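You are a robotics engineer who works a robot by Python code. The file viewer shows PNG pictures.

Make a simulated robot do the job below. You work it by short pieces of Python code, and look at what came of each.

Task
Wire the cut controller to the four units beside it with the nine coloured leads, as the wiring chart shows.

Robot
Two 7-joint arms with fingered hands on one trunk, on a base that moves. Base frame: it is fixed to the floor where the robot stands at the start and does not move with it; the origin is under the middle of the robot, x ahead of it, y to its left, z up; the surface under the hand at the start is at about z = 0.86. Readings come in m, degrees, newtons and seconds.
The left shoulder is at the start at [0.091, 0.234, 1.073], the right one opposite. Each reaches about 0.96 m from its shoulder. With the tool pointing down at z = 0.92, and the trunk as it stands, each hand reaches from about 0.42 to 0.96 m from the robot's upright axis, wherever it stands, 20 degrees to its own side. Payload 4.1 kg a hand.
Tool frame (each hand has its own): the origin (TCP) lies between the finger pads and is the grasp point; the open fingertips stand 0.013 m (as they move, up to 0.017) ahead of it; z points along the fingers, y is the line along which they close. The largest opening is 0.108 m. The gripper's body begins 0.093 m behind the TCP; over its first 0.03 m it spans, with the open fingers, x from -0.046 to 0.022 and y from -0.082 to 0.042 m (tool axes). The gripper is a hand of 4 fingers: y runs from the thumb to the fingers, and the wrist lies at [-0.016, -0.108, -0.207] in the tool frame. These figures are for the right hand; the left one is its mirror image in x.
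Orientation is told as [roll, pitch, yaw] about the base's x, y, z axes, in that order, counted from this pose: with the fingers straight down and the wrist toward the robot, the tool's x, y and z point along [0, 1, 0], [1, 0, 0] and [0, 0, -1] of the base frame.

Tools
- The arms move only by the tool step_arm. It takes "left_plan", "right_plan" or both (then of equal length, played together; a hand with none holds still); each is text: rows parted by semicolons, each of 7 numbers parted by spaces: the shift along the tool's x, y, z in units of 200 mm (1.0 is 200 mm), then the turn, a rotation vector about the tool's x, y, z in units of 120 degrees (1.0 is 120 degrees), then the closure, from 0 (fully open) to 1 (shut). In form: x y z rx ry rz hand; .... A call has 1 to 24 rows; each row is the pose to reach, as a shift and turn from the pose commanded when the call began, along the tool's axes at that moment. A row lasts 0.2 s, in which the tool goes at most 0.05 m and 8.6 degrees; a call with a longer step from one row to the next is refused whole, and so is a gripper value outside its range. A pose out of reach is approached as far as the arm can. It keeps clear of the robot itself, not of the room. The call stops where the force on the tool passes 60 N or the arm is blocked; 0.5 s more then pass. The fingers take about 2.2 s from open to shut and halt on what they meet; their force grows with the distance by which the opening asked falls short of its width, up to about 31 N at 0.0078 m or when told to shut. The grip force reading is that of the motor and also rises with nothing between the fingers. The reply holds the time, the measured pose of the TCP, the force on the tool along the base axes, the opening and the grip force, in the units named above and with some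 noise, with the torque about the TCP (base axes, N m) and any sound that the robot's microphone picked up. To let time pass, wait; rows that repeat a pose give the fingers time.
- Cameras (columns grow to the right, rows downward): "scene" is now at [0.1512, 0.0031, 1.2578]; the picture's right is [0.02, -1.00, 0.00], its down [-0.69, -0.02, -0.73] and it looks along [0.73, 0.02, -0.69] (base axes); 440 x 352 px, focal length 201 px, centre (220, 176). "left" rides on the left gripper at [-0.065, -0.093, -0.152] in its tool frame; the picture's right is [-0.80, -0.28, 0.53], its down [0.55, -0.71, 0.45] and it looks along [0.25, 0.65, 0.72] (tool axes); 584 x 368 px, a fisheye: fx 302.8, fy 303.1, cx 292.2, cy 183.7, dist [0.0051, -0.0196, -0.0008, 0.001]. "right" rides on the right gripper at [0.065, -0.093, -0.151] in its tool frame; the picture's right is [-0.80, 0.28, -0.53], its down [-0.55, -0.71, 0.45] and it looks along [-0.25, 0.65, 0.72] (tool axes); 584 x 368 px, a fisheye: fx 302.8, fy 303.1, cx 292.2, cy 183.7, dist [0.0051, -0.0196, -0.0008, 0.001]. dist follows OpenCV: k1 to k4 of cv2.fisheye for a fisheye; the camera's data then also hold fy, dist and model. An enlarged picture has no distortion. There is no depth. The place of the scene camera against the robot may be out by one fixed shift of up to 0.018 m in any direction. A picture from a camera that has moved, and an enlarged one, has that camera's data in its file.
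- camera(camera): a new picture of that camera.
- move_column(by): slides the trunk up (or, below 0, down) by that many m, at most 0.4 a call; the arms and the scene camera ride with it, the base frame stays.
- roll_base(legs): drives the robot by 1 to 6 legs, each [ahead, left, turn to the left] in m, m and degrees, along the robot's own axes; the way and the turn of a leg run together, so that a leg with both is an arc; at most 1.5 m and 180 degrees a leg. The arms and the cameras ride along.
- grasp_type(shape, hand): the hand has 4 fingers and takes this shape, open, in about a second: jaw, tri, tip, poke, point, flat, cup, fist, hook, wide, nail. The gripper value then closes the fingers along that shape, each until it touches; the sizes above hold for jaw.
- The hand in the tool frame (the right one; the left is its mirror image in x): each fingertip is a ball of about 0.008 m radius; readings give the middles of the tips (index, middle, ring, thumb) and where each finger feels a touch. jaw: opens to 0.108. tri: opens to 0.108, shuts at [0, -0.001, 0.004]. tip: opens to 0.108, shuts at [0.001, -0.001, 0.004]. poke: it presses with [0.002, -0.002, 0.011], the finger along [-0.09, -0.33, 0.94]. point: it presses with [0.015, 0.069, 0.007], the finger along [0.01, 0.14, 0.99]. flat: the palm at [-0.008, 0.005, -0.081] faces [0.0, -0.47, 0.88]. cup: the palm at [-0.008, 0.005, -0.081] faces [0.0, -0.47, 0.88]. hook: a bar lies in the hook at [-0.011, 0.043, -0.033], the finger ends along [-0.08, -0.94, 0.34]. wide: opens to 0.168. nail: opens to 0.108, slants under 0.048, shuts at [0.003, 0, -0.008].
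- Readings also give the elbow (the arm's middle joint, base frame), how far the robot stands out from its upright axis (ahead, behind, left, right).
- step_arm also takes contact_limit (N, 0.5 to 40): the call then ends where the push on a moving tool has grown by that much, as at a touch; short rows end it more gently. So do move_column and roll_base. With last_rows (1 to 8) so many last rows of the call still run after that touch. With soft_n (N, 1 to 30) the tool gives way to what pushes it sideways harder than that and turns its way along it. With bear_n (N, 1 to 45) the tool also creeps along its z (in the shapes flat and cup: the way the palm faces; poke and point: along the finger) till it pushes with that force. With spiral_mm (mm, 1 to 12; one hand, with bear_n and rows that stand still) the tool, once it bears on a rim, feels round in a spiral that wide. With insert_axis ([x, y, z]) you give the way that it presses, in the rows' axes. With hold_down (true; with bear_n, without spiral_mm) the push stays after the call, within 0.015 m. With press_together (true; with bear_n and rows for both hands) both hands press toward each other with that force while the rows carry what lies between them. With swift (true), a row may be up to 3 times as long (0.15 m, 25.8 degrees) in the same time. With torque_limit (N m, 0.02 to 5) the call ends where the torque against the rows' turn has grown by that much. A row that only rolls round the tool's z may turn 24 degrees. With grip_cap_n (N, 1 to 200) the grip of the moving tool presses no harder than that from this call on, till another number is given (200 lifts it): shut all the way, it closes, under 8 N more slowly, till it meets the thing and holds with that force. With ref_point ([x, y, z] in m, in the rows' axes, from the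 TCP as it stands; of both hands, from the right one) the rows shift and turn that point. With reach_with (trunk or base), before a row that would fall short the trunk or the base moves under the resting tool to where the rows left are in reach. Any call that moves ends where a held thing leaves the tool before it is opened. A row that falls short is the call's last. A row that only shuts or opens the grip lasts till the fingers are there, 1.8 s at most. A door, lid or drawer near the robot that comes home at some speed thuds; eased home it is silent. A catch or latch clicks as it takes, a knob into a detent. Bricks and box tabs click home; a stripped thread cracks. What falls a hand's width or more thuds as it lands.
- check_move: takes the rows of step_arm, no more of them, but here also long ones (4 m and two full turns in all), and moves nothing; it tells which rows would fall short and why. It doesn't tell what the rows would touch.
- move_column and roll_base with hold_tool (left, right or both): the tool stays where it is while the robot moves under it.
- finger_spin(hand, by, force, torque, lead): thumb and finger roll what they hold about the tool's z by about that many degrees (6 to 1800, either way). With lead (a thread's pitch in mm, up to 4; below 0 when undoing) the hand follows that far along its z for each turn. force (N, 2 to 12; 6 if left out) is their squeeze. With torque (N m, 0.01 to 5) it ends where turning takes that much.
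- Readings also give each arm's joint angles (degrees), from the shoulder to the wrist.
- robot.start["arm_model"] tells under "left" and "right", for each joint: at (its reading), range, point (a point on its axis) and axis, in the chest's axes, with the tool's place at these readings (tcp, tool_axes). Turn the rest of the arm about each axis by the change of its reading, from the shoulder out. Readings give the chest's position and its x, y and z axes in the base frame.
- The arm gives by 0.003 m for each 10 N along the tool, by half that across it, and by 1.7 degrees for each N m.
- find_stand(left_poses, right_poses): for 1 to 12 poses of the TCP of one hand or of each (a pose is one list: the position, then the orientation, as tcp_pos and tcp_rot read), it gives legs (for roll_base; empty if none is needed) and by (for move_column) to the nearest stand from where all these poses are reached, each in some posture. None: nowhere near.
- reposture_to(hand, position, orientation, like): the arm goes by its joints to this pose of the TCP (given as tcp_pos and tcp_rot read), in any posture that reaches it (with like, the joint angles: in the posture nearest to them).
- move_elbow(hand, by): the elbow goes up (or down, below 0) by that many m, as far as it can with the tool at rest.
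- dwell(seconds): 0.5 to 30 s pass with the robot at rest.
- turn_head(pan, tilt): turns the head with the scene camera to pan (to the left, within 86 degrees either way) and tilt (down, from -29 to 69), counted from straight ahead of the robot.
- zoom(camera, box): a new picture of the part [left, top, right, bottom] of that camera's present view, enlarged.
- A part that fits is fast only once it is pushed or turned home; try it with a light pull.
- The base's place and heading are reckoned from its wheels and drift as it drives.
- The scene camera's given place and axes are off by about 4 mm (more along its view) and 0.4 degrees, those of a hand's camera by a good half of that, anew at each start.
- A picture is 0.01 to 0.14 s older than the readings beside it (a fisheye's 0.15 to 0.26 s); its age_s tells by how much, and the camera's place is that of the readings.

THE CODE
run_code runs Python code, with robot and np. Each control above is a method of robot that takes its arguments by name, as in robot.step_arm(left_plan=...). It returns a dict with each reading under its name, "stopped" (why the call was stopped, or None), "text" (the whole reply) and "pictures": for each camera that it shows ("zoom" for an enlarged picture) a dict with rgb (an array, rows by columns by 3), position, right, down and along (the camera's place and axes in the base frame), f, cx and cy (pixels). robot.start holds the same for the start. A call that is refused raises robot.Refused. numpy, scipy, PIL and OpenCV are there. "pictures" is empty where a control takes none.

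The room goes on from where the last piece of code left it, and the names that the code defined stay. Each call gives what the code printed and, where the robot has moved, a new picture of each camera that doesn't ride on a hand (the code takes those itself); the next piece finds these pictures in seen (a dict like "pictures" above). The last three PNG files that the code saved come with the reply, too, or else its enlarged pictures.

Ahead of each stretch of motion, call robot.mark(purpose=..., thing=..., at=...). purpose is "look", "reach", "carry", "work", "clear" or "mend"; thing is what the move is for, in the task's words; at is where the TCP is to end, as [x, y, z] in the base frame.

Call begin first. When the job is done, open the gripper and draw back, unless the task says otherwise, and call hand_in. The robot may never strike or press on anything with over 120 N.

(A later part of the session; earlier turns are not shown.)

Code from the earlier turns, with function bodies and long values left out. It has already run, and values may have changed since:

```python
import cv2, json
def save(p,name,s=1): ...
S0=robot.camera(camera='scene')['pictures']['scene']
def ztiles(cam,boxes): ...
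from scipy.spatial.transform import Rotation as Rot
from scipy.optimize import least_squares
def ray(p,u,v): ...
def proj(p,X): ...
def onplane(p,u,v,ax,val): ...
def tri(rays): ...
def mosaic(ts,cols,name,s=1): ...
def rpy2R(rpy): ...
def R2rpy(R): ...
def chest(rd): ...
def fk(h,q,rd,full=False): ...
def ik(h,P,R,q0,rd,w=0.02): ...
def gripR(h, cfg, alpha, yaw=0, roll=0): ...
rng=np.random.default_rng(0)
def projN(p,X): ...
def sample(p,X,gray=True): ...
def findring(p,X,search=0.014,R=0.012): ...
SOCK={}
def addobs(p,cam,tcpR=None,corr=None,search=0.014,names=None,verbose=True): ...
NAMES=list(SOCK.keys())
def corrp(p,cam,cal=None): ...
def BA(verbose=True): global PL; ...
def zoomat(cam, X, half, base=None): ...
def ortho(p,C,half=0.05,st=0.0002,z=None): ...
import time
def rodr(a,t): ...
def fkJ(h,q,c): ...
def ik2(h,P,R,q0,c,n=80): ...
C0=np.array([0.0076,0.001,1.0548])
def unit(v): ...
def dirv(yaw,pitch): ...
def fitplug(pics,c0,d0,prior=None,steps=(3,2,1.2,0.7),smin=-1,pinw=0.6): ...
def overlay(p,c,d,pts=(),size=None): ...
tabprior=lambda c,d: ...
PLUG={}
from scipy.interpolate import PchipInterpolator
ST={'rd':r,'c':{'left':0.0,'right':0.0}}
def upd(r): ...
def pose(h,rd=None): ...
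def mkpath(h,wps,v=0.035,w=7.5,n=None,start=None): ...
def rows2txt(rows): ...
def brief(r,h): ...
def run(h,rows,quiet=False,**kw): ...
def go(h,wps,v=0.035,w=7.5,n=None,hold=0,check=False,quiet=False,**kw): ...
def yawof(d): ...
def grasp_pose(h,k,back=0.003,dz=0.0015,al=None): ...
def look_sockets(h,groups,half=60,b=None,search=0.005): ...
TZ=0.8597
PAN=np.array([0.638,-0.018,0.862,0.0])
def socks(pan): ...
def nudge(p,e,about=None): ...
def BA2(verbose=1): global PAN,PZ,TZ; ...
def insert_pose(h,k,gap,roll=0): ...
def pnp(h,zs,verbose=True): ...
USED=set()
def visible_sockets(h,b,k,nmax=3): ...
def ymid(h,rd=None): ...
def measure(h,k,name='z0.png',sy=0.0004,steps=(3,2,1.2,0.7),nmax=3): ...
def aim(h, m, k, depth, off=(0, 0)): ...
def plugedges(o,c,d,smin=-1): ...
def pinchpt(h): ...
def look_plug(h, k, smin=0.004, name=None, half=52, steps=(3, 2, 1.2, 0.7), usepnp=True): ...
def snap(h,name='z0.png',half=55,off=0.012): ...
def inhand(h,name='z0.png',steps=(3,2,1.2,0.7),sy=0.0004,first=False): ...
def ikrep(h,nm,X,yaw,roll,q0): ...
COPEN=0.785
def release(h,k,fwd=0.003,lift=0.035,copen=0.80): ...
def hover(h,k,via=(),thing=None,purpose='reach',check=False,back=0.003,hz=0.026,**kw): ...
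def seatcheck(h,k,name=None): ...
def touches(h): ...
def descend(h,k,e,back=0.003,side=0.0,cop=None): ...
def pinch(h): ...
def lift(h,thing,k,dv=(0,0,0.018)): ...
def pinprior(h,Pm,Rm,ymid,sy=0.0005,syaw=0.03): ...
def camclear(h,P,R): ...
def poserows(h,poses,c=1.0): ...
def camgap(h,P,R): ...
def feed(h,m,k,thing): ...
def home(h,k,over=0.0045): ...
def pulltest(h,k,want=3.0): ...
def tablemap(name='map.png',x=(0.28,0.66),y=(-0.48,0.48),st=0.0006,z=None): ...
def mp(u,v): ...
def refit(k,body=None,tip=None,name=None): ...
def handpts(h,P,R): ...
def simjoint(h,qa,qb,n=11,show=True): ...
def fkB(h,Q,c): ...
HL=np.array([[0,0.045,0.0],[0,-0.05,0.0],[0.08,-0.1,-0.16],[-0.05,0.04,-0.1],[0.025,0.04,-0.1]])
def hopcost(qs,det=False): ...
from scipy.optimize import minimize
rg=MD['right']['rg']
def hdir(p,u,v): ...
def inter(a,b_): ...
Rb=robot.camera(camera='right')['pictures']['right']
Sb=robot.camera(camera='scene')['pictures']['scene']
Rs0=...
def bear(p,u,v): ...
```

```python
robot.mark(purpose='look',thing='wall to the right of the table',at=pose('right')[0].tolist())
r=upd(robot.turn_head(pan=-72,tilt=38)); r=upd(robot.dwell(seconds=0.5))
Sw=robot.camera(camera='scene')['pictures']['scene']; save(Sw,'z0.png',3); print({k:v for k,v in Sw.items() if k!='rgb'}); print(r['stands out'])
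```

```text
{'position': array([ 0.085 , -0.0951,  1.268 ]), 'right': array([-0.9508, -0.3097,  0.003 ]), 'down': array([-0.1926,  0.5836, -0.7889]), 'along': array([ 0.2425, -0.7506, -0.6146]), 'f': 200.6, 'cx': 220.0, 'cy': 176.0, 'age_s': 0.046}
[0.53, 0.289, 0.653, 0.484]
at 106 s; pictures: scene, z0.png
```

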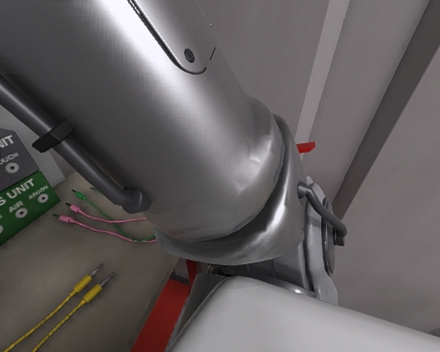

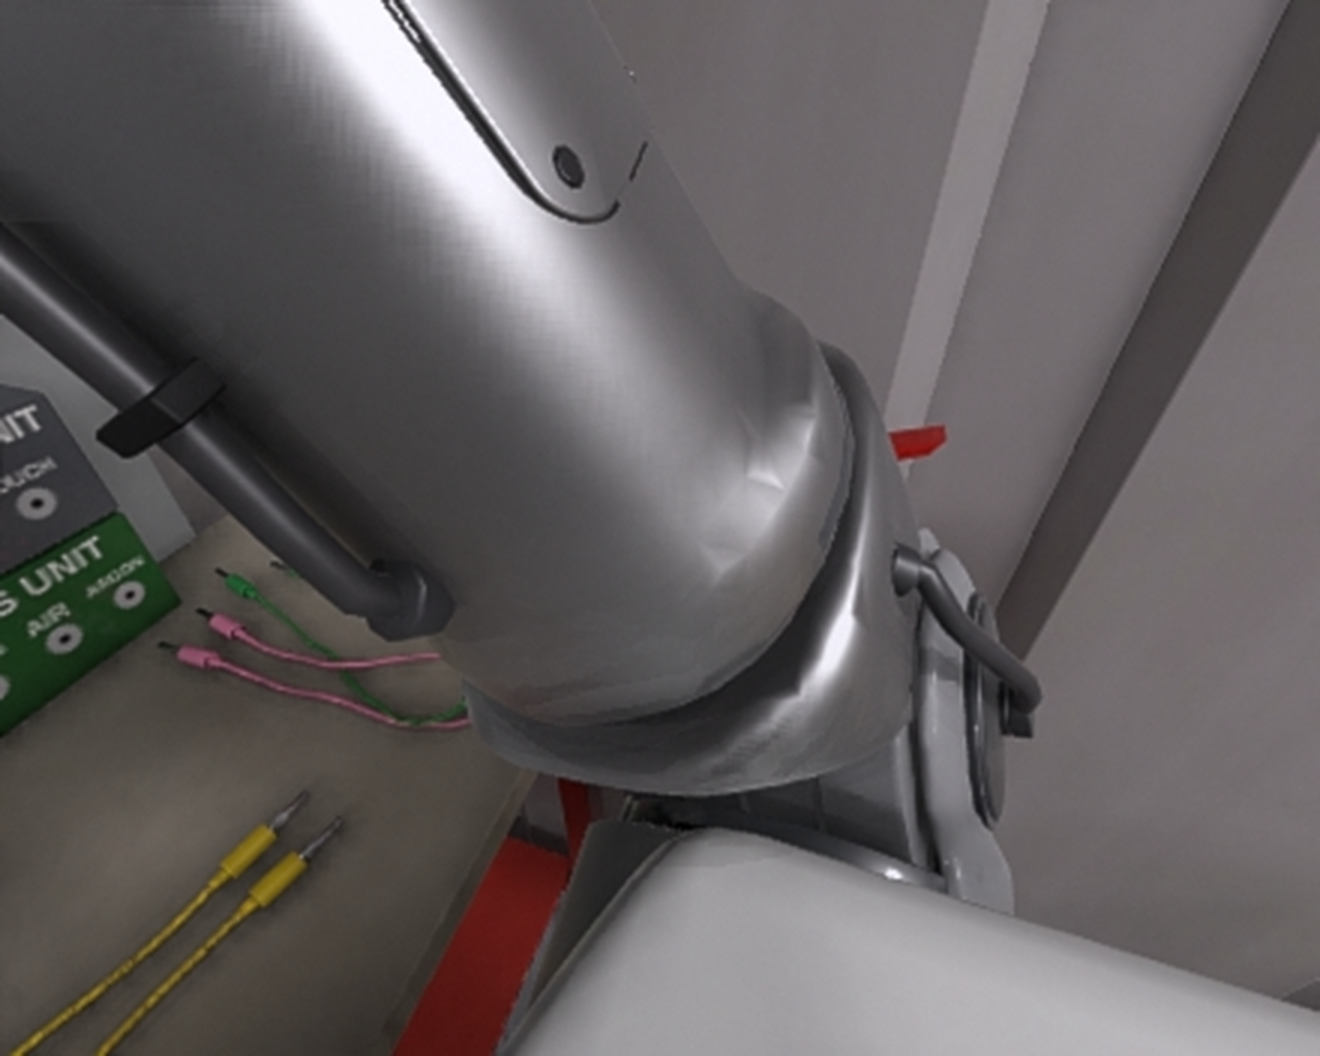

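```python
S0c=corrp(S0,'scene')
for nm,uv in (('left leg foot',(420,1036)),('left leg foot2',(432,1012)),('right leg foot',(935,1050)),('right foot2',(928,1025))): print(nm,onplane(S0c,uv[0]/3,uv[1]/3,2,0.0))
for nm,uv in (('left leg top',(160,905)),('left leg top2',(320,910))): print(nm,[onplane(S0c,uv[0]/3,uv[1]/3,2,z) for z in (0.82,0.75)])
print('table front edge',onplane(S0c,220,905/3,2,TZ))
print('base front',[onplane(S0c,660/3,1040/3,2,z) for z in (0.15,0.25,0.35,0.5)])
print('low rail',[onplane(S0c,660/3,958/3,2,z) for z in (0.1,0.2,0.3)])
print('red lever',[onplane(corrp(Sw,'scene'),940/3,440/3,1,y) for y in (-0.35,-0.4,-0.45)])
for uv in ((990,0),(1047,0),(1290,0),(1319,140)): print('rib',onplane(corrp(Sw,'scene'),uv[0]/3,uv[1]/3,1,-0.5))
print(robot.start['stands out'])
```

```text
left leg foot [0.2901 0.3939 0.    ]
left leg foot2 [0.3206 0.3837 0.    ]
right leg foot [ 0.2913 -0.4267  0.    ]
right foot2 [ 0.3221 -0.4249  0.    ]
left leg top [array([0.2577, 0.3252, 0.82  ]), array([0.2751, 0.3765, 0.75  ])]
left leg top2 [array([0.2572, 0.2229, 0.82  ]), array([0.2746, 0.2577, 0.75  ])]
table front edge [0.2538 0.0088 0.8611]
base front [array([0.2765, 0.0087, 0.15  ]), array([0.2649, 0.0086, 0.25  ]), array([0.2534, 0.0084, 0.35  ]), array([0.2361, 0.0081, 0.5   ])]
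low rail [array([0.3823, 0.0111, 0.1   ]), array([0.3621, 0.0107, 0.2   ]), array([0.3419, 0.0103, 0.3   ])]
red lever [array([ 0.0408, -0.35  ,  1.1329]), array([ 0.0322, -0.4   ,  1.108 ]), array([ 0.0235, -0.45  ,  1.083 ])]
rib [ 0.0547 -0.5     1.2899]
rib [ 0.0298 -0.5     1.2895]
rib [-0.0656 -0.5     1.2878]
rib [-0.1034 -0.5     1.2378]
[0.681, 0.289, 0.586, 0.428]
at 106 s; pictures: none, as the robot has not moved
```

```python
C00=C0.copy()
C0=C00+[-0.05,0.24,0]
q0=[111,60,-117,117,-108,87,-4]
for k in ('pinkL','greenL','greenR','whiteR','blackL','blackR','orangeL','blueL','purpleL','purpleR'): ikrep('right',k,PLUG[k][0],yawof(PLUG[k][1]),0,q0)
for k in ('yellowF','redF','redN'): ikrep('right',k,PLUG[k][0],yawof(PLUG[k][1]),0,[100,55,-112,105,-45,88,80])
for k,ro in (('ARGON',0),('AIR',0),('TOUCH',0),('G',20),('J',20),('READY',0),('BEAM',0),('FLOW',0)): ikrep('right',k,SOCK[k]-[0.016,0,0],0,ro,q0)
for k in ('purpleL','blueR'): ikrep('left',k,PLUG[k][0],yawof(PLUG[k][1]),0,q0)
for k in ('redF','redN'): ikrep('left',k,PLUG[k][0],yawof(PLUG[k][1]),0,[79,67,-43,133,-104,100,-101])
for k,ro in (('H',-25),('C',-30),('BEAM',0)): ikrep('left',k,SOCK[k]-[0.016,0,0],0,ro,q0)
C0=C00.copy()
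```

```text
right pinkL roll 0 [  95.   88. -106.  102. -122.   73.  -38.] err 0.0 margin 41 elbow [ 0.2  -0.33  1.19] wrist [ 0.46 -0.18  1.04]
right greenL roll 0 [  91.   83. -105.   82. -117.   75.  -40.] err 0.0 margin 40 elbow [ 0.23 -0.31  1.17] wrist [ 0.53 -0.24  1.04]
right greenR roll 0 [  88.   96. -103.   91. -120.   61.  -53.] err 0.0 margin 44 elbow [ 0.15 -0.35  1.17] wrist [ 0.45 -0.3   1.04]
right whiteR roll 0 [ 112.   49. -114.  115. -110.   84.   -6.] err 0.0 margin 29 elbow [ 0.36 -0.13  1.25] wrist [0.41 0.13 1.04]
right blackL roll 0 [ 113.   48. -117.  111. -100.   88.    4.] err 0.0 margin 27 elbow [ 0.36 -0.12  1.25] wrist [0.43 0.12 1.04]
right blackR roll 0 [ 111.   52. -118.  107.  -99.   89.    3.] err 0.0 margin 26 elbow [ 0.36 -0.14  1.24] wrist [0.46 0.1  1.04]
right orangeL roll 0 [ 106.   66. -113.  111. -114.   85.  -14.] err 0.0 margin 30 elbow [ 0.31 -0.23  1.22] wrist [0.45 0.01 1.04]
right blueL roll 0 [ 120.   16. -113.   91.  -87.   85.    2.] err 0.0 margin 30 elbow [0.38 0.1  1.25] wrist [0.4  0.35 1.04]
right purpleL roll 0 [ 120.   -2. -108.   64.  -83.   91.   -9.] err 0.0 margin 21 elbow [0.35 0.21 1.2 ] wrist [0.41 0.49 1.04]
right purpleR roll 0 [ 120.    3. -110.   71.  -83.   89.   -7.] err 0.0 margin 26 elbow [0.36 0.18 1.21] wrist [0.42 0.45 1.04]
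right yellowF roll 0 [ 101.   74. -124.   89.  -58.  102.   49.] err 0.0 margin 13 elbow [ 0.28 -0.28  1.19] wrist [ 0.54 -0.14  1.04]
right redF roll 0 [ 109.   33. -119.   89.  -43.   94.   61.] err 0.0 margin 21 elbow [ 0.41 -0.03  1.21] wrist [0.51 0.23 1.04]
right redN roll 0 [ 107.   36. -116.   97.  -43.   91.   69.] err 0.0 margin 24 elbow [ 0.4  -0.05  1.2 ] wrist [0.48 0.22 1.04]
right ARGON roll 0 [  95.   83. -103.   88. -118.   71.  -48.] err 0.0 margin 44 elbow [ 0.23 -0.31  1.19] wrist [ 0.52 -0.2   1.07]
right AIR roll 0 [  98.   79. -105.   93. -117.   75.  -42.] err 0.0 margin 40 elbow [ 0.25 -0.3   1.2 ] wrist [ 0.52 -0.15  1.07]
right TOUCH roll 0 [ 108.   85. -105.   87. -111.   79.  -57.] err 0.0 margin 36 elbow [ 0.21 -0.3   1.23] wrist [ 0.52 -0.19  1.18]
right G roll 20 [ 107.   58. -104.   95.  -96.   76.  -18.] err 0.0 margin 39 elbow [ 0.34 -0.18  1.23] wrist [0.52 0.07 1.12]
right J roll 20 [ 103.   70. -102.   96.  -99.   74.  -28.] err 0.0 margin 41 elbow [ 0.3  -0.25  1.22] wrist [ 0.52 -0.02  1.12]
right READY roll 0 [ 126.   29. -116.   77.  -82.   90.  -21.] err 0.0 margin 25 elbow [0.36 0.03 1.31] wrist [0.52 0.28 1.18]
right BEAM roll 0 [ 127.   18. -116.   66.  -77.   92.  -22.] err 0.0 margin 23 elbow [0.36 0.1  1.29] wrist [0.52 0.36 1.18]
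right FLOW roll 0 [ 117.   14. -114.   67.  -84.   89.  -14.] err 0.0 margin 26 elbow [0.39 0.1  1.23] wrist [0.52 0.36 1.07]
left purpleL roll 0 [ 115.   36. -118.  102.  -90.   88.    8.] err 0.0 margin 27 elbow [0.38 0.52 1.25] wrist [0.45 0.28 1.04]
left blueR roll 0 [ 120.   13. -115.   85.  -78.   88.    7.] err 0.0 margin 27 elbow [0.38 0.37 1.24] wrist [0.42 0.11 1.04]
left redF roll 0 [  87.   29.  -72.  122. -133.   84.  -55.] err 0.0 margin 22 elbow [0.43 0.52 1.08] wrist [0.3  0.22 1.04]
left redN roll 0 [  87.   27.  -72.  127. -134.   87.  -53.] err 0.0 margin 17 elbow [0.43 0.51 1.08] wrist [0.27 0.22 1.04]
left H roll -25 [113. -10. -96.  23. -82.  87. -22.] err 0.0 margin 13 elbow [0.35 0.24 1.14] wrist [ 0.52 -0.04  1.12]
left C roll -30 [119.  -5. -96.  26. -75.  88. -23.] err 0.0 margin 18 elbow [0.34 0.26 1.19] wrist [ 0.52 -0.03  1.21]
left BEAM roll 0 [ 126.   23. -116.   71.  -79.   91.  -21.] err 0.0 margin 24 elbow [0.36 0.41 1.3 ] wrist [0.52 0.15 1.18]
at 106 s; pictures: none, as the robot has not moved
```

```python
robot.mark(purpose='reach',thing='room for the right arm to reach the pink and green leads',at=(pose('right')[0]+[-0.05,0.24,0]).tolist())
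r=upd(robot.turn_head(pan=-18,tilt=38))
r=upd(robot.roll_base(legs=[[-0.05,0.24,0]])); print(r['text'])
r=upd(robot.dwell(seconds=0.5))
save(robot.camera(camera='scene')['pictures']['scene'],'z0.png',3)
```

```text
time_s: 109.2
left_tcp_pos: [0.4718, 0.6976, 0.9802]
left_tcp_rot: [-26.8, -0.3, 90.0]
left_ft_force: [-0.6, -0.5, 0.5]
left_wrist_torque: [0.06, 0.02, -0.02]
left_finger_gap: 0.0226
left_gripper_force: 0.0
left_shape: nail
left_fingertips: [[-0.002, 0.0193, -0.0079], [0.0084, -0.0043, -0.0509], [0.0272, -0.0083, -0.0595], [0.0005, -0.0199, -0.0092]]
left_joint angles: [128.7, 95.7, -122.0, 121.8, -111.6, 89.7, -36.2]
left_elbow: [0.1334, 0.811, 1.2495]
right_tcp_pos: [0.4196, -0.1811, 1.2977]
right_tcp_rot: [0.2, 0.2, -0.1]
right_ft_force: [0.6, 0.2, -0.4]
right_wrist_torque: [0.0, -0.01, 0.03]
right_finger_gap: 0.0224
right_gripper_force: 0.1
right_shape: nail
right_fingertips: [[0.0028, 0.0196, -0.0079], [-0.01, -0.0041, -0.0502], [-0.027, -0.0078, -0.0605], [0.0007, -0.0204, -0.009]]
right_joint angles: [156.1, 13.0, 104.6, 104.3, 64.3, 86.3, 98.1]
right_elbow: [0.1926, 0.1161, 1.4292]
trunk travel left (down, up): [-0.563, 0.377]
robot x, y, heading: [-0.0505, 0.2417, 0.1]
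stands out: [0.531, 0.289, 0.65, 0.489]
chest position: [-0.0469, 0.2429, 1.0554]
chest axes: [[1.0, -0.0026, -0.0034], [0.0026, 1.0, 0.001], [0.0034, -0.001, 1.0]]
head pan, tilt: [-18.1, 37.9]
at 110 s; pictures: scene, z0.png
```

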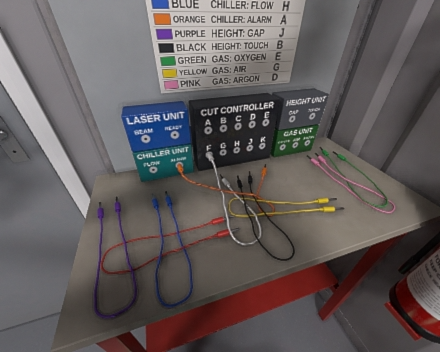

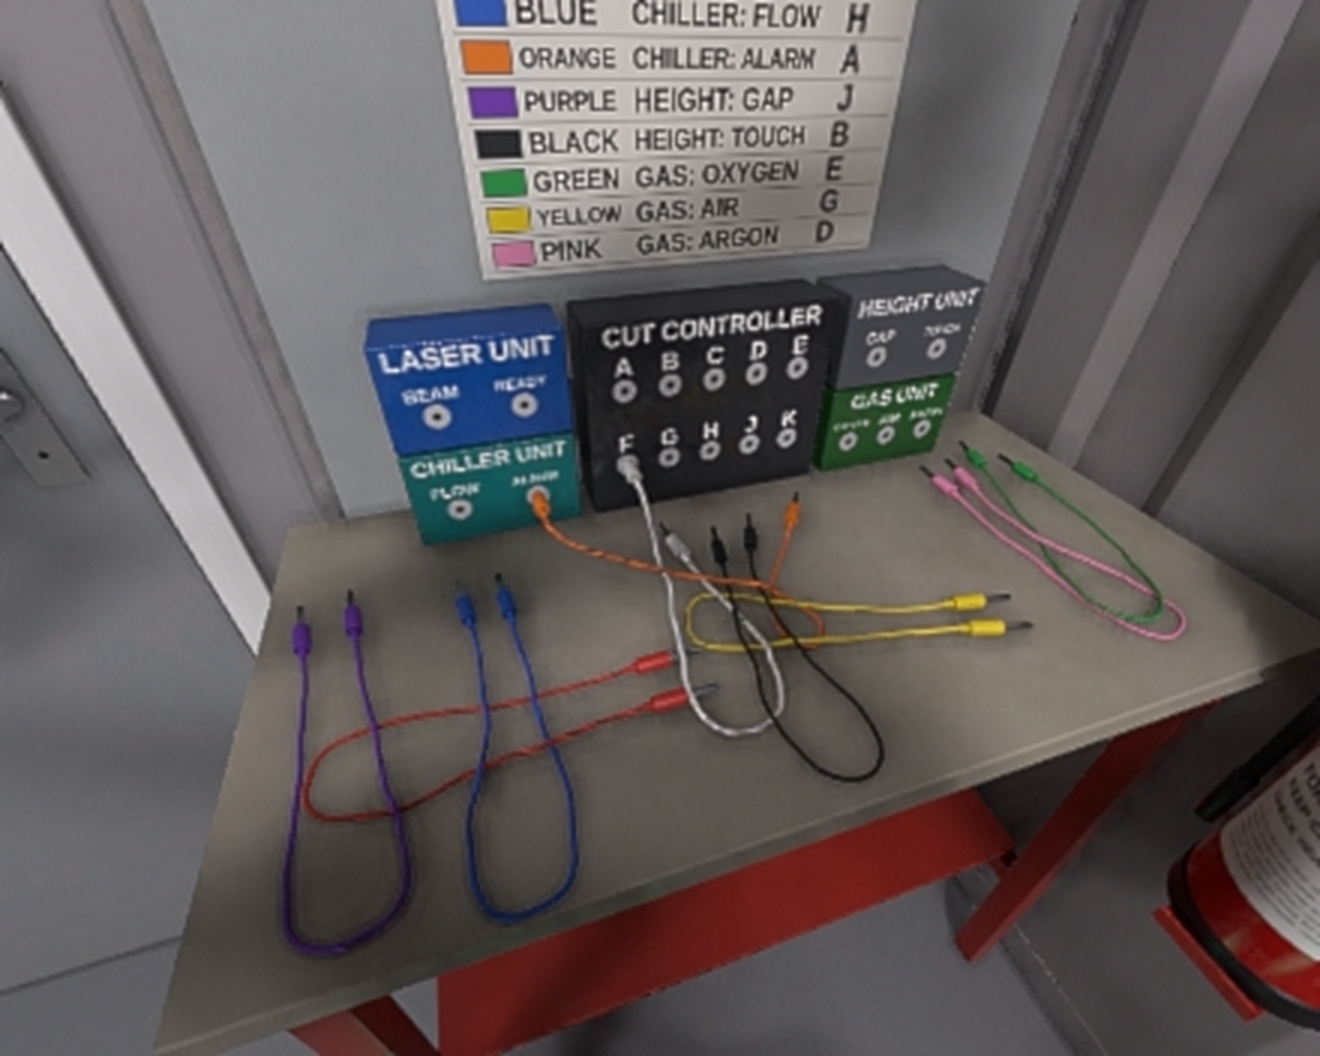

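```python
def relocalise():
    global PAN,C0
    Sb=robot.camera(camera='scene')['pictures']['scene']; ob=[]
    for g in (['BEAM','ALARM'],['B','G'],['D','J'],['GAP','ARGON']):
        z=corrp(zoomat('scene',np.mean([SOCK[k] for k in g],0),34,Sb),'scene'); H,W=z['rgb'].shape[:2]
        for k in NAMES:
            uv=proj(z,SOCK[k])
            if k in USED or not(20<uv[0]<W-20 and 20<uv[1]<H-20): continue
            f=findring(z,SOCK[k],0.014,R=0.0117)
            if f is not None and f[3]>60: ob.append((z,NAMES.index(k),f[0]))
    def res(x):
        S=socks(x[:4]*1e-3); return np.r_[np.concatenate([(proj(z,S[i])-uv)*0.6/z['f']*1000/0.1 for z,i,uv in ob]),(x[2]-PAN[2]*1000)/0.3]
    s=least_squares(res,PAN*1000,loss='soft_l1'); new=s.x*1e-3
    print(len(ob),'rings; PAN',PAN,'->',new,'rms',np.std(s.fun)*0.1)
    new[2]=PAN[2]; Rz=rodr([0,0,1],new[3]-PAN[3])
    for k,(c,d) in PLUG.items(): PLUG[k]=(new[:3]+Rz@(c-PAN[:3]),Rz@d)
    PAN=new
    for k,X in zip(NAMES,socks(PAN)): SOCK[k]=X
    C0=np.array(ST['rd']['chest position'])+[0.004,0,0]
relocalise()
Sb=corrp(robot.camera(camera='scene')['pictures']['scene'],'scene')
print('extinguisher base',[onplane(Sb,1175/3,900/3,1,y) for y in (-0.35,-0.42)],'bracket',onplane(Sb,1157/3,912/3,1,-0.48),onplane(Sb,1255/3,1015/3,1,-0.48),'hose',onplane(Sb,1205/3,805/3,1,-0.42))
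print('wall foot',onplane(Sb,1100/3,1030/3,2,0),onplane(Sb,1010/3,920/3,2,0))
```

```text
26 rings; PAN [ 0.6402 -0.0179  0.8611 -0.0001] -> [ 0.6395 -0.0187  0.8607 -0.0034] rms 0.047214086893067976
extinguisher base [array([ 0.175 , -0.35  ,  0.6021]), array([ 0.1843, -0.42  ,  0.5207])] bracket [ 0.1939 -0.48    0.41  ] [ 0.0812 -0.48    0.4195] hose [ 0.2254 -0.42    0.6551]
wall foot [ 0.1384 -0.5624  0.    ] [ 0.315  -0.5421  0.    ]
at 110 s; pictures: 301_zoom.png, 302_zoom.png, 303_zoom.png
```

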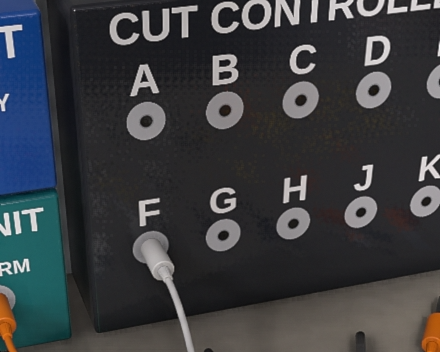

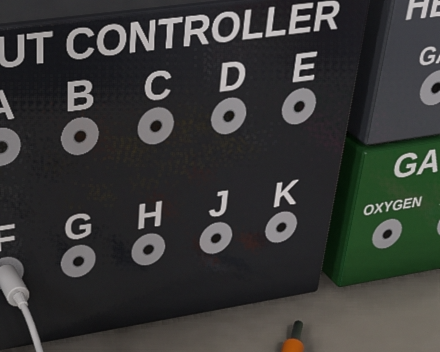

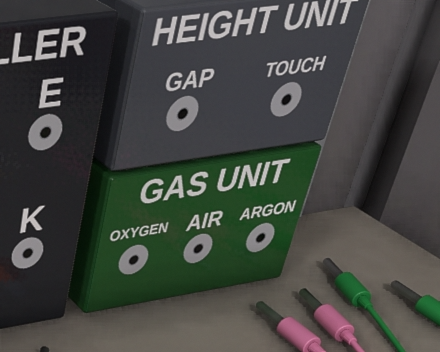

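```python
qR=np.array(ST['rd']['right_joint angles']); BASE=np.array([-0.05,0.242,0])
qT=ikrep('right','goal',[0.50,-0.20,1.02],0,0,[111,60,-117,117,-108,87,-4])
def hopcost(qs,det=False):
    n=13; ss=np.linspace(0,1,n)[:,None]; Q=np.vstack([a*(1-ss)+b*ss for a,b in zip(qs[:-1],qs[1:])])
    P,R,ps=fkB('right',Q,C0); hp=P[:,None]+np.einsum('nij,kj->nki',R,HL)
    el,wr=ps[:,3],ps[:,5]; sh=ps[:,1]
    arm=np.stack([el,wr,(el+wr)/2,sh*0.3+el*0.7,(wr+P)/2],1)
    pen=[]; devs=[]
    for i in range(len(qs)-1):
        p=P[i*n:(i+1)*n]; d=p[-1]-p[0]; t=np.clip((p-p[0])@d/(d@d+1e-9),0,1); dev=np.linalg.norm(p-p[0]-t[:,None]*d,axis=1)
        pen+= [dev-0.15,min(p[0,2],p[-1,2])-0.03-p[:,2]]; devs.append(dev.max())
    pen+=[(hp[...,0]-0.58).ravel(),(arm[...,0]-0.54).ravel(),(0.99-hp[...,2]).ravel(),(1.02-arm[...,2]).ravel(),(-0.39-hp[...,1]).ravel(),(-0.35-arm[...,1]).ravel(),(hp[...,1]-0.25).ravel()]
    allp=np.concatenate([hp,arm],1); rel=allp-BASE
    ex=np.stack([0.13+0*allp[...,0],-0.41+0*allp[...,0],np.clip(allp[...,2],0.5,1.1)],-1)
    pen+=[(0.2-np.linalg.norm(allp-ex,axis=2)).ravel(),(0.2-np.linalg.norm(rel-[0.08,0,1.30],axis=2)).ravel(),(0.27-np.linalg.norm(rel-np.stack([0*rel[...,0],0*rel[...,0],np.clip(rel[...,2],0.5,1.05)],-1),axis=2)).ravel(),(0.25-np.linalg.norm(hp-sh[:,None],axis=2)).ravel()]
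    pv=np.maximum(np.concatenate(pen),0)
    L=np.linalg.norm(np.diff(P,axis=0),axis=1).sum()+0.5*np.linalg.norm(np.diff(el,axis=0),axis=1).sum()+np.abs(np.diff(np.array(qs),axis=0)).sum()/1000
    if det: return L,pv.max(),devs
    return L+3000*(pv**2).sum()
t0=time.time(); sols=[]
for nm,nit in ((1,14),(2,6)):
    best=[]
    for it in range(nit):
        x0=np.concatenate([qR+(qT-qR)*(j+1)/(nm+1)+rng.normal(0,25,7)+[-50,0,0,0,0,0,0] for j in range(nm)]); bd=[(a+8,b_-8) for a,b_ in rg]*nm
        x0=np.clip(x0,*np.array(bd).T)
        s=minimize(lambda x:hopcost([qR,*x.reshape(-1,7),qT]),x0,bounds=bd,method='L-BFGS-B',options=dict(maxiter=80,eps=1e-3))
        best.append((s.fun,s.x))
    f,x=min(best,key=lambda t:t[0]); sols.append(x.reshape(-1,7)); print(nm,round(f,2),np.round(x.reshape(-1,7)),hopcost([qR,*x.reshape(-1,7),qT],True),time.time()-t0)
for s in sols:
    qs=[qR,*s,qT]; print('---')
    for a,b_ in zip(qs[:-1],qs[1:]): simjoint('right',a,b_,5); print()
```

```text
right goal roll 0 [ 124.   92. -113.  116. -109.   92.  -40.] err 0.0 margin 23 elbow [ 0.15 -0.31  1.25] wrist [ 0.39 -0.09  1.19]
1 3.98 [[138.  11. 103.  10. -76. 107.  97.]] (np.float64(2.9005217512371466), np.float64(0.01792750533287457), [np.float64(0.1500831044740212), np.float64(0.15224608924148028)]) 9.206945419311523
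2 3.49 [[117.  13.  39. 104.  37. 107.  98.]
 [ 99.  52. -30. 102. -13. 107.  98.]] (np.float64(2.4193395031000975), np.float64(0.01792750533287457), [np.float64(0.07703092001157096), np.float64(0.11888924004482099), np.float64(0.15018556171164854)]) 27.55096745491028
---
0.0 tcp [ 0.42 -0.18  1.3 ] z-axis [ 0.  0. -1.] maxx 0.50 elbow [0.19 0.12 1.43] wrist [ 0.31 -0.2   1.51]
0.2 tcp [ 0.37 -0.21  1.34] z-axis [-0.6 -0.4 -0.7] maxx 0.47 elbow [0.22 0.12 1.42] wrist [ 0.4  -0.14  1.56]
0.5 tcp [ 0.33 -0.21  1.47] z-axis [-0.9 -0.5 -0.1] maxx 0.45 elbow [0.25 0.11 1.4 ] wrist [ 0.47 -0.06  1.58]
0.8 tcp [ 0.33 -0.11  1.62] z-axis [-0.9 -0.2  0.4] maxx 0.44 elbow [0.27 0.11 1.38] wrist [0.52 0.02 1.59]
1.0 tcp [0.33 0.09 1.68] z-axis [-0.9  0.3  0.4] maxx 0.46 elbow [0.3  0.11 1.36] wrist [0.54 0.12 1.59]

0.0 tcp [0.33 0.09 1.68] z-axis [-0.9  0.3  0.4] maxx 0.46 elbow [0.3  0.11 1.36] wrist [0.54 0.12 1.59]
0.2 tcp [0.23 0.05 1.73] z-axis [0.  0.9 0.5] maxx 0.35 elbow [ 0.28 -0.02  1.39] wrist [ 0.32 -0.16  1.68]
0.5 tcp [0.29 0.11 1.69] z-axis [0.6 0.6 0.5] maxx 0.31 elbow [ 0.26 -0.12  1.38] wrist [ 0.14 -0.07  1.68]
0.8 tcp [0.52 0.05 1.46] z-axis [ 0.9  0.4 -0. ] maxx 0.56 elbow [ 0.22 -0.22  1.33] wrist [0.3  0.04 1.52]
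1.0 tcp [ 0.5  -0.2   1.01] z-axis [ 0.5  0.  -0.9] maxx 0.51 elbow [ 0.15 -0.31  1.25] wrist [ 0.39 -0.09  1.19]

---
0.0 tcp [ 0.42 -0.18  1.3 ] z-axis [ 0.  0. -1.] maxx 0.50 elbow [0.19 0.12 1.43] wrist [ 0.31 -0.2   1.51]
0.2 tcp [ 0.35 -0.23  1.29] z-axis [-0.2 -0.  -1. ] maxx 0.42 elbow [0.25 0.11 1.4 ] wrist [ 0.28 -0.21  1.51]
0.5 tcp [ 0.28 -0.25  1.3 ] z-axis [-0.4 -0.  -0.9] maxx 0.36 elbow [0.3  0.1  1.37] wrist [ 0.26 -0.2   1.52]
0.8 tcp [ 0.23 -0.22  1.32] z-axis [-0.5  0.  -0.9] maxx 0.32 elbow [0.34 0.09 1.32] wrist [ 0.26 -0.16  1.54]
1.0 tcp [ 0.2  -0.17  1.33] z-axis [-0.6  0.1 -0.8] maxx 0.32 elbow [0.37 0.08 1.27] wrist [ 0.27 -0.1   1.54]

0.0 tcp [ 0.2  -0.17  1.33] z-axis [-0.6  0.1 -0.8] maxx 0.32 elbow [0.37 0.08 1.27] wrist [ 0.27 -0.1   1.54]
0.2 tcp [ 0.13 -0.12  1.36] z-axis [-0.6  0.3 -0.8] maxx 0.29 elbow [0.38 0.02 1.26] wrist [ 0.24 -0.07  1.56]
0.5 tcp [ 0.1  -0.04  1.36] z-axis [-0.4  0.4 -0.8] maxx 0.28 elbow [ 0.39 -0.04  1.25] wrist [ 0.23 -0.03  1.56]
0.8 tcp [0.13 0.05 1.34] z-axis [-0.2  0.5 -0.8] maxx 0.29 elbow [ 0.38 -0.1   1.24] wrist [0.26 0.02 1.53]
1.0 tcp [0.21 0.1  1.29] z-axis [-0.1  0.4 -0.9] maxx 0.33 elbow [ 0.36 -0.16  1.22] wrist [0.33 0.05 1.48]

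0.0 tcp [0.21 0.1  1.29] z-axis [-0.1  0.4 -0.9] maxx 0.33 elbow [ 0.36 -0.16  1.22] wrist [0.33 0.05 1.48]
0.2 tcp [0.31 0.14 1.2 ] z-axis [ 0.3  0.4 -0.8] maxx 0.38 elbow [ 0.32 -0.2   1.25] wrist [0.33 0.08 1.43]
0.5 tcp [0.43 0.08 1.13] z-axis [ 0.6  0.4 -0.7] maxx 0.48 elbow [ 0.27 -0.24  1.27] wrist [0.36 0.07 1.36]
0.8 tcp [ 0.5  -0.05  1.07] z-axis [ 0.6  0.2 -0.8] maxx 0.52 elbow [ 0.21 -0.28  1.27] wrist [0.39 0.   1.28]
1.0 tcp [ 0.5  -0.2   1.01] z-axis [ 0.5  0.  -0.9] maxx 0.51 elbow [ 0.15 -0.31  1.25] wrist [ 0.39 -0.09  1.19]
at 110 s; pictures: none, as the robot has not moved
```

```python
def cost2(x):
    qs=[qR,*x.reshape(-1,7),qT]; ss=np.linspace(0,1,9)[:,None]; Q=np.vstack([a*(1-ss)+b*ss for a,b in zip(qs[:-1],qs[1:])])
    P,R,ps=fkB('right',Q,C0); hp=P[:,None]+np.einsum('nij,kj->nki',R,HL)
    return hopcost(qs)+3000*(np.maximum(0.27-np.linalg.norm(hp-BASE-[0.08,0,1.30],axis=2),0)**2).sum()
s=minimize(cost2,sols[1].ravel(),bounds=[(a+8,b_-8) for a,b_ in rg]*2,method='L-BFGS-B',options=dict(maxiter=120,eps=1e-3))
hops=[*s.x.reshape(-1,7),qT]; print(np.round(hops),hopcost([qR,*hops],True))
for a,b_ in zip([qR,*hops[:-1]],hops): simjoint('right',a,b_,4); print()
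```

```text
[[ 109.    8.   47.   88.   37.  107.   98.]
 [  88.   47.  -24.   88.  -13.  107.   98.]
 [ 124.   92. -113.  116. -109.   92.  -40.]] (np.float64(2.463183923495823), np.float64(0.01792750533287457), [np.float64(0.06588279875183801), np.float64(0.13925516798274448), np.float64(0.15010271202775521)])
0.0 tcp [ 0.42 -0.18  1.3 ] z-axis [ 0.  0. -1.] maxx 0.50 elbow [0.19 0.12 1.43] wrist [ 0.31 -0.2   1.51]
0.3 tcp [ 0.36 -0.23  1.29] z-axis [-0.3 -0.1 -0.9] maxx 0.44 elbow [0.28 0.11 1.38] wrist [ 0.33 -0.19  1.52]
0.7 tcp [ 0.32 -0.23  1.31] z-axis [-0.6 -0.2 -0.7] maxx 0.42 elbow [0.35 0.1  1.3 ] wrist [ 0.38 -0.15  1.53]
1.0 tcp [ 0.32 -0.18  1.33] z-axis [-0.9 -0.1 -0.5] maxx 0.45 elbow [0.4  0.09 1.21] wrist [ 0.45 -0.09  1.5 ]

0.0 tcp [ 0.32 -0.18  1.33] z-axis [-0.9 -0.1 -0.5] maxx 0.45 elbow [0.4  0.09 1.21] wrist [ 0.45 -0.09  1.5 ]
0.3 tcp [ 0.21 -0.12  1.39] z-axis [-0.8  0.3 -0.4] maxx 0.41 elbow [0.41 0.01 1.2 ] wrist [ 0.41 -0.09  1.52]
0.7 tcp [0.21 0.   1.39] z-axis [-0.6  0.6 -0.5] maxx 0.40 elbow [ 0.41 -0.07  1.17] wrist [ 0.41 -0.05  1.51]
1.0 tcp [0.3  0.09 1.3 ] z-axis [-0.3  0.6 -0.8] maxx 0.43 elbow [ 0.39 -0.15  1.14] wrist [ 0.46 -0.01  1.44]

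0.0 tcp [0.3  0.09 1.3 ] z-axis [-0.3  0.6 -0.8] maxx 0.43 elbow [ 0.39 -0.15  1.14] wrist [ 0.46 -0.01  1.44]
0.3 tcp [0.4  0.14 1.18] z-axis [ 0.4  0.5 -0.8] maxx 0.47 elbow [ 0.33 -0.21  1.22] wrist [0.41 0.06 1.4 ]
0.7 tcp [ 0.5  -0.    1.09] z-axis [ 0.6  0.3 -0.7] maxx 0.54 elbow [ 0.25 -0.26  1.26] wrist [0.41 0.02 1.3 ]
1.0 tcp [ 0.5  -0.2   1.01] z-axis [ 0.5  0.  -0.9] maxx 0.51 elbow [ 0.15 -0.31  1.25] wrist [ 0.39 -0.09  1.19]
at 110 s; pictures: none, as the robot has not moved
```

```python
def hop(q):
    P,R,_,_=fkJ('right',q,C0)
    try:
        r=upd(robot.reposture_to(hand='right',position=P.tolist(),orientation=R2rpy(R).tolist(),like=np.round(q,1).tolist())); brief(r,'right')
        return r['stopped'] is None and np.abs(np.array(r['right_joint angles'])-q).max()<20
    except robot.Refused as ex: print('refused',ex); return False
robot.mark(purpose='reach',thing='pink lead, first plug',at=grasp_pose('right','pinkL')[0].tolist())
for q in hops:
    if not hop(q): break
```

```text
right t 111.8 stop None pos [0.3166, -0.1809, 1.3337] rot [-56.4, 28.6, -66.7] F [0.6, 0.6, -0.8] T [0.01, -0.02, 0.02] gap 0.0224 grip 0.1
   q [157.4, 13.6, 125.3, 76.4, -15.4, 95.0, 155.9] elbow [0.1918, 0.1161, 1.4286]
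at 112 s; pictures: scene
```

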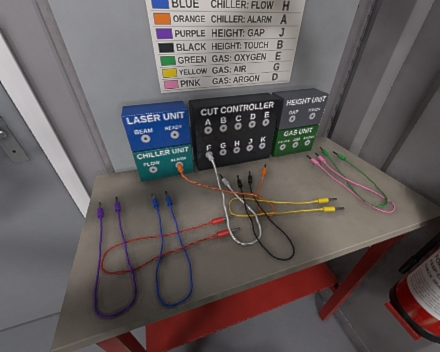

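```python
def swivel(h,q,sign,n=60,step=4):
    P,R,_,_=fkJ(h,q,C0); q=np.array(q,float); prev=None; out=[]
    for i in range(n):
        _,_,J,ps=fkJ(h,q,C0); nv=np.linalg.svd(J)[2][-1]
        if prev is None: nv=nv*np.sign(nv[2])*sign
        elif nv@prev<0: nv=-nv
        prev=nv; q=q+nv*step
        for _ in range(3):
            p,r_,J,ps=fkJ(h,q,C0); q=q+np.degrees(np.linalg.pinv(J)@np.r_[P-p,0.2*Rot.from_matrix(R@r_.T).as_rotvec()])
        out.append((q.copy(),ps[3]))
    return out
for q,el in swivel('right',ST['rd']['right_joint angles'],-1,90)[::8]: print(np.round(q),el)
```

```text
[156.  12. 123.  77. -13.  94. 154.] [0.2016 0.1249 1.4239]
[146.   5. 103.  81.   2.  92. 139.] [0.2555 0.159  1.376 ]
[133.   1.  83.  84.  16.  94. 124.] [0.3121 0.164  1.3186]
[120.   3.  63.  86.  28. 100. 109.] [0.364  0.1377 1.2591]
[107.  10.  43.  88.  40. 109.  95.] [0.4028 0.0803 1.206 ]
[ 98.  21.  24.  89.  49. 122.  81.] [ 0.4188 -0.0017  1.1701]
[ 93.  35.   6.  89.  55. 138.  68.] [ 0.4064 -0.0913  1.1606]
[ 92.  49. -12.  89.  56. 153.  52.] [ 0.3718 -0.1654  1.1765]
[ 95.  59. -28.  88.  47. 166.  31.] [ 0.337  -0.206   1.2011]
[ 97.  63. -38.  86.  30. 174.   9.] [ 0.3196 -0.2194  1.2159]
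[ 99.  64. -42.  81.   9. 179. -14.] [ 0.3145 -0.2217  1.222 ]
[ 99.  64. -42.  77. -13. 183. -36.] [ 0.3167 -0.2189  1.2224]
at 112 s; pictures: none, as the robot has not moved
```

```python
def jointrows(qs,n):
    L=np.r_[0,np.cumsum([np.abs(b_-a).max() for a,b_ in zip(qs[:-1],qs[1:])])]
    f=PchipInterpolator(L,np.array(qs)); return [fkJ('right',f(t),C0)[:2] for t in np.linspace(0,L[-1],n+1)[1:]]
print(robot.check_move(right_plan=rows2txt(poserows('right',jointrows(hops,20),COPEN)))['text'])
r=upd(robot.move_elbow(hand='right',by=-0.22)); brief(r,'right')
qn=np.array(r['right_joint angles'])
print(robot.check_move(right_plan=rows2txt(poserows('right',jointrows([qn,*hops[1:]],20),COPEN)))['text'])
```

```text
right hand would fall short: row 3, 4, 5, 6, 7, 8, 9, 10, 11, 12, 13, 14, 15, 16, 17, 18, 19, 20 (row 3: the arm would meet the robot's body; short by 0.045 m and 16.0 degrees; another posture of the arm reaches the last pose; with reach_with the robot looks for a place from which the rows are in reach)
right fingertips at the last pose, as now bent (base frame): [[0.502, -0.219, 1.019], [0.471, -0.196, 1.052], [0.452, -0.192, 1.053], [0.499, -0.18, 1.019]]
right t 112.4 stop None pos [0.3183, -0.1815, 1.3318] rot [-56.6, 28.8, -66.8] F [1.0, -0.6, -0.4] T [0.0, -0.01, 0.0] gap 0.0224 grip 0.0
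   q [156.0, 12.2, 122.6, 77.1, -13.1, 94.3, 153.7] elbow [0.2025, 0.1212, 1.4223]
   | right hand out of reach, approached as far as the arm can: row 1
every row is in reach
right fingertips at the last pose, as now bent (base frame): [[0.501, -0.219, 1.022], [0.471, -0.196, 1.055], [0.452, -0.192, 1.055], [0.499, -0.18, 1.022]]
at 112 s; pictures: scene
```

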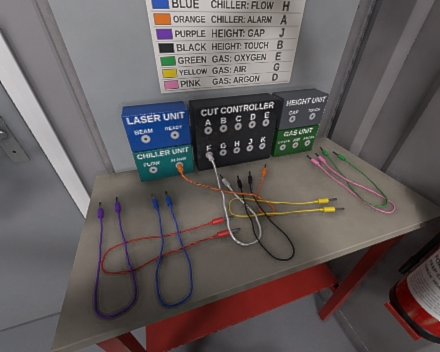

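```python
qs=[qn,*hops[1:]]
Lq=np.r_[0,np.cumsum([np.abs(b_-a).max() for a,b_ in zip(qs[:-1],qs[1:])])]; fq=PchipInterpolator(Lq,np.array(qs))
for t in np.linspace(0,Lq[-1],11):
    P,R,J,ps=fkJ('right',fq(t),C0); print(np.round(fq(t)),'tcp',np.round(P,2),'elbow',np.round(ps[3],2),'wrist',np.round(ps[5],2))
tt=np.linspace(0,Lq[-1],300); PS=[fkJ('right',fq(t),C0)[:2] for t in tt]
cs=np.r_[0,np.cumsum([max(np.linalg.norm(b_[0]-a[0])/0.042,np.degrees(Rot.from_matrix(a[1].T@b_[1]).magnitude())/7.8) for a,b_ in zip(PS[:-1],PS[1:])])]
print(cs[-1])
```

```text
[156.  12. 123.  77. -13.  94. 154.] tcp [ 0.32 -0.18  1.33] elbow [0.2  0.13 1.42] wrist [ 0.45 -0.09  1.5 ]
[134.  18.  90.  78. -13.  99. 150.] tcp [ 0.22 -0.25  1.34] elbow [0.31 0.06 1.36] wrist [ 0.42 -0.24  1.46]
[115.  24.  59.  79. -13. 103. 141.] tcp [ 0.16 -0.19  1.39] elbow [ 0.38 -0.    1.28] wrist [ 0.36 -0.27  1.48]
[101.  31.  30.  82. -13. 105. 130.] tcp [ 0.18 -0.09  1.41] elbow [ 0.4  -0.06  1.21] wrist [ 0.36 -0.2   1.51]
[ 92.  38.   3.  84. -13. 106. 116.] tcp [0.24 0.02 1.38] elbow [ 0.4  -0.11  1.16] wrist [ 0.41 -0.1   1.5 ]
[ 88.  46. -21.  87. -13. 107. 100.] tcp [0.29 0.09 1.31] elbow [ 0.39 -0.15  1.14] wrist [ 0.45 -0.02  1.45]
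[ 89.  54. -42.  91. -17. 106.  82.] tcp [0.34 0.12 1.23] elbow [ 0.37 -0.19  1.15] wrist [0.48 0.03 1.39]
[ 92.  63. -63.  96. -32. 105.  58.] tcp [0.39 0.11 1.11] elbow [ 0.33 -0.22  1.18] wrist [0.49 0.04 1.31]
[ 98.  72. -81. 102. -53. 101.  29.] tcp [0.44 0.03 1.01] elbow [ 0.29 -0.26  1.21] wrist [0.48 0.02 1.24]
[109.  82. -98. 108. -80.  97.  -4.] tcp [ 0.48 -0.09  0.98] elbow [ 0.23 -0.29  1.24] wrist [ 0.44 -0.04  1.2 ]
[ 124.   92. -113.  116. -109.   92.  -40.] tcp [ 0.5  -0.2   1.01] elbow [ 0.15 -0.31  1.25] wrist [ 0.39 -0.09  1.19]
36.98421243287204
at 112 s; pictures: none, as the robot has not moved
```

```python
NR=38; us=np.linspace(0,cs[-1],NR+1)[1:]; PP=[fkJ('right',fq(np.interp(u,cs,tt)),C0)[:2] for u in us]
rows=poserows('right',PP[:22],COPEN)
ck=robot.check_move(right_plan=rows2txt(rows))['text']; print(ck, np.round(fq(np.interp(us[21],cs,tt))))
if ck.startswith('every row'):
    r=run('right',rows)
    print(robot.check_move(right_plan=rows2txt(poserows('right',PP[22:],COPEN)))['text'])
```

```text
every row is in reach
right fingertips at the last pose, as now bent (base frame): [[0.336, 0.12, 1.199], [0.364, 0.11, 1.239], [0.371, 0.12, 1.254], [0.374, 0.121, 1.196]] [ 89.  57. -49.  92. -21. 106.  75.]
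right t 117.3 stop None pos [0.3527, 0.1251, 1.1909] rot [-28.3, -8.6, 179.0] F [-0.8, -0.5, 0.3] T [-0.02, -0.03, -0.02] gap 0.0224 grip 0.1
   q [81.7, 44.0, -29.1, 90.7, -29.7, 112.1, 90.4] elbow [0.3905, -0.1511, 1.1015]
   | right joints allow a turn about the tool's z of: [110.0, -260.0]
every row is in reach
right fingertips at the last pose, as now bent (base frame): [[0.501, -0.22, 1.02], [0.472, -0.197, 1.053], [0.452, -0.193, 1.053], [0.499, -0.181, 1.02]]
at 117 s; pictures: scene
```

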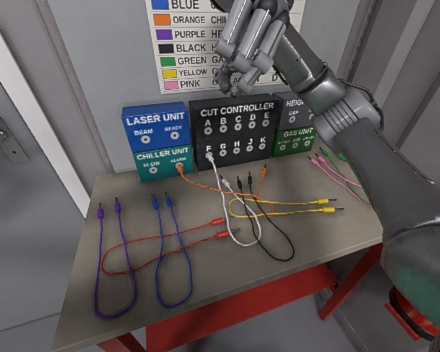

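```python
r=run('right',poserows('right',PP[22:36],COPEN))
hover('right','pinkL',check=True)
```

```text
right t 121.4 stop None pos [0.4951, -0.167, 0.9915] rot [24.6, 10.1, -101.4] F [0.5, -0.1, 0.5] T [-0.03, 0.01, 0.01] gap 0.0224 grip 0.1
   q [91.8, 88.8, -74.6, 113.2, -103.7, 104.4, -29.1] elbow [0.1908, -0.3244, 1.1992]
   | right joints allow a turn about the tool's z of: [230.0, -110.0]
10 rows: every row is in reach
right fingertips at the last pose, as now bent (base frame): [[0.559, -0.309, 0.897], [0.53, -0.286, 0.93], [0.51, -0.282, 0.93], [0.557, -0.27, 0.897]]
at 121 s; pictures: scene
```

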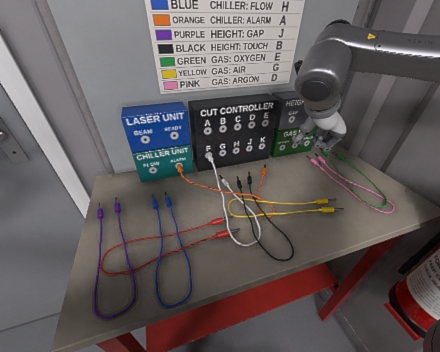

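```python
r=upd(robot.roll_base(legs=[[0,0.08,0]],hold_tool='right')); brief(r,'right'); print(r['robot x, y, heading'])
r=upd(robot.dwell(seconds=0.5))
relocalise(); BASE=np.r_[r['robot x, y, heading'][:2],0]
ims=[refit(k) for k in ('yellowF','yellowN','whiteR','blackL')] if False else None
r=hover('right','pinkL',thing='pink lead, first plug',back=0.004)
e,b=look_plug('right','pinkL',name='z0.png'); save(b,'r.png',1.5)
```

```text
right t 123.8 stop None pos [0.4958, -0.1666, 0.9905] rot [24.4, 10.1, -101.5] F [-0.5, -0.1, -0.1] T [-0.02, -0.01, -0.02] gap 0.0224 grip 0.0
   q [87.9, 97.4, -74.5, 108.4, -105.9, 97.2, -41.2] elbow [0.1351, -0.2603, 1.1942]
[-0.0499, 0.3292, -0.1]
26 rings; PAN [ 0.6395 -0.0187  0.8611 -0.0034] -> [ 0.6383 -0.0181  0.861  -0.0027] rms 0.012158107708555362
right t 127.0 stop None pos [0.5577, -0.2893, 0.8893] rot [26.8, 0.1, -90.0] F [-0.8, -0.5, 0.3] T [-0.02, -0.01, 0.0] gap 0.0224 grip 0.1
   q [73.7, 96.4, -79.4, 95.0, -121.7, 70.8, -55.7] elbow [0.1408, -0.2716, 1.1631]
   | left_mean force: [-0.03, -0.12, 0.01]
   | right_mean force: [0.14, -0.12, 0.06]
   | right joints allow a turn about the tool's z of: [360.0, -70.0]
pnp [('ARGON', 72), ('AIR', 72), ('OXYGEN', 72)] [-1.41  3.43 -1.57  0.9   0.4   0.21] res 0.2
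pinkL moved mm [ 0.2 -0.1  0. ] yaw -0.1 -> -0.1 n 46
at 127 s; pictures: scene, z0.png, r.png
```

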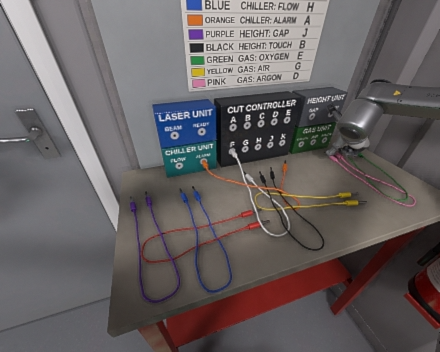

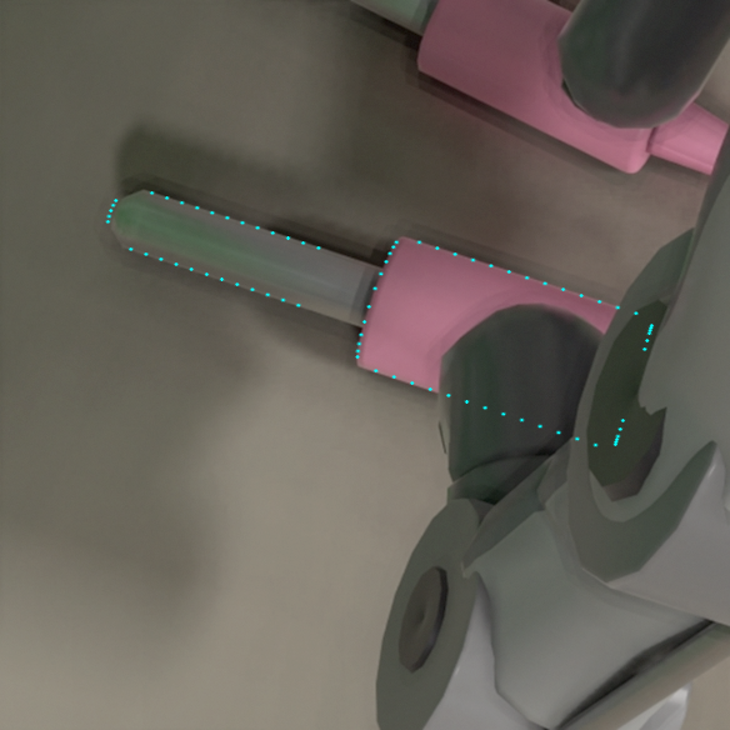

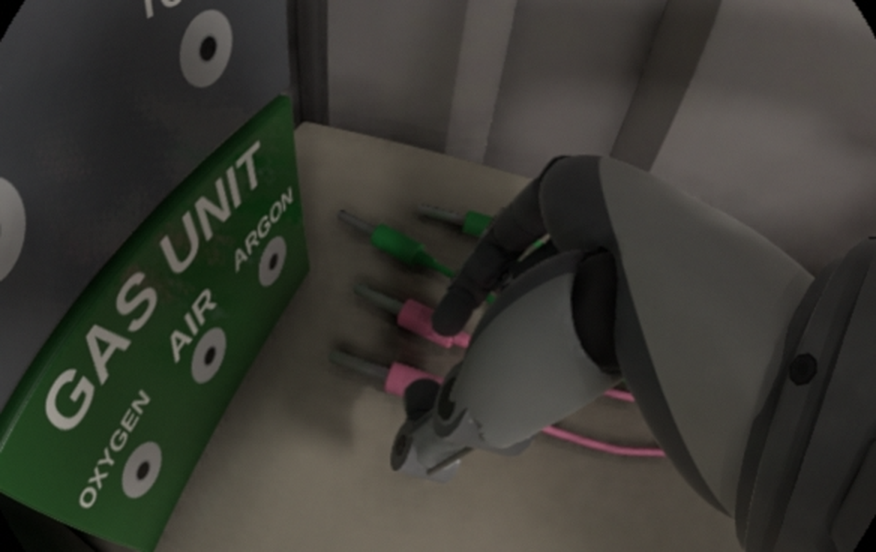

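```python
def ballfit(z,X,r0=0.0072):
    # centre of the fingertip's round end from its outline, offset in mm across the view
    im=np.asarray(z['rgb']).astype(np.float32); im=cv2.GaussianBlur(im,(0,0),1.0)
    uv=proj(z,X); sc=z['f']/((X-z['position'])@z['along'])
    return uv,sc
Pm,Rm=pose('right'); zr=corrp(zoomat('right',Pm+Rm@np.array([0,-0.004,-0.008]),55),'right')
a=overlay(zr,None,None,pts=[Pm+Rm@np.array(t) for t in ST['rd']['right_fingertips']])
Pl,Rl=pose('left'); zl=corrp(zoomat('left',Pl+Rl@np.array([0,-0.004,-0.008]),55),'left')
b2=overlay(zl,None,None,pts=[Pl+Rl@np.array(t) for t in ST['rd']['left_fingertips']])
mosaic([a[:,::-1],b2],2,'z0.png',1.3)
print(ST['rd']['right_fingertips'],ST['rd']['left_fingertips'])
```

```text
[[0.0028, 0.0196, -0.0079], [-0.0093, -0.0042, -0.0515], [-0.027, -0.0078, -0.0605], [0.0007, -0.0204, -0.009]] [[-0.002, 0.0193, -0.0079], [0.0084, -0.0043, -0.0509], [0.0272, -0.0083, -0.0595], [0.0005, -0.0199, -0.0092]]
at 127 s; pictures: z0.png
```

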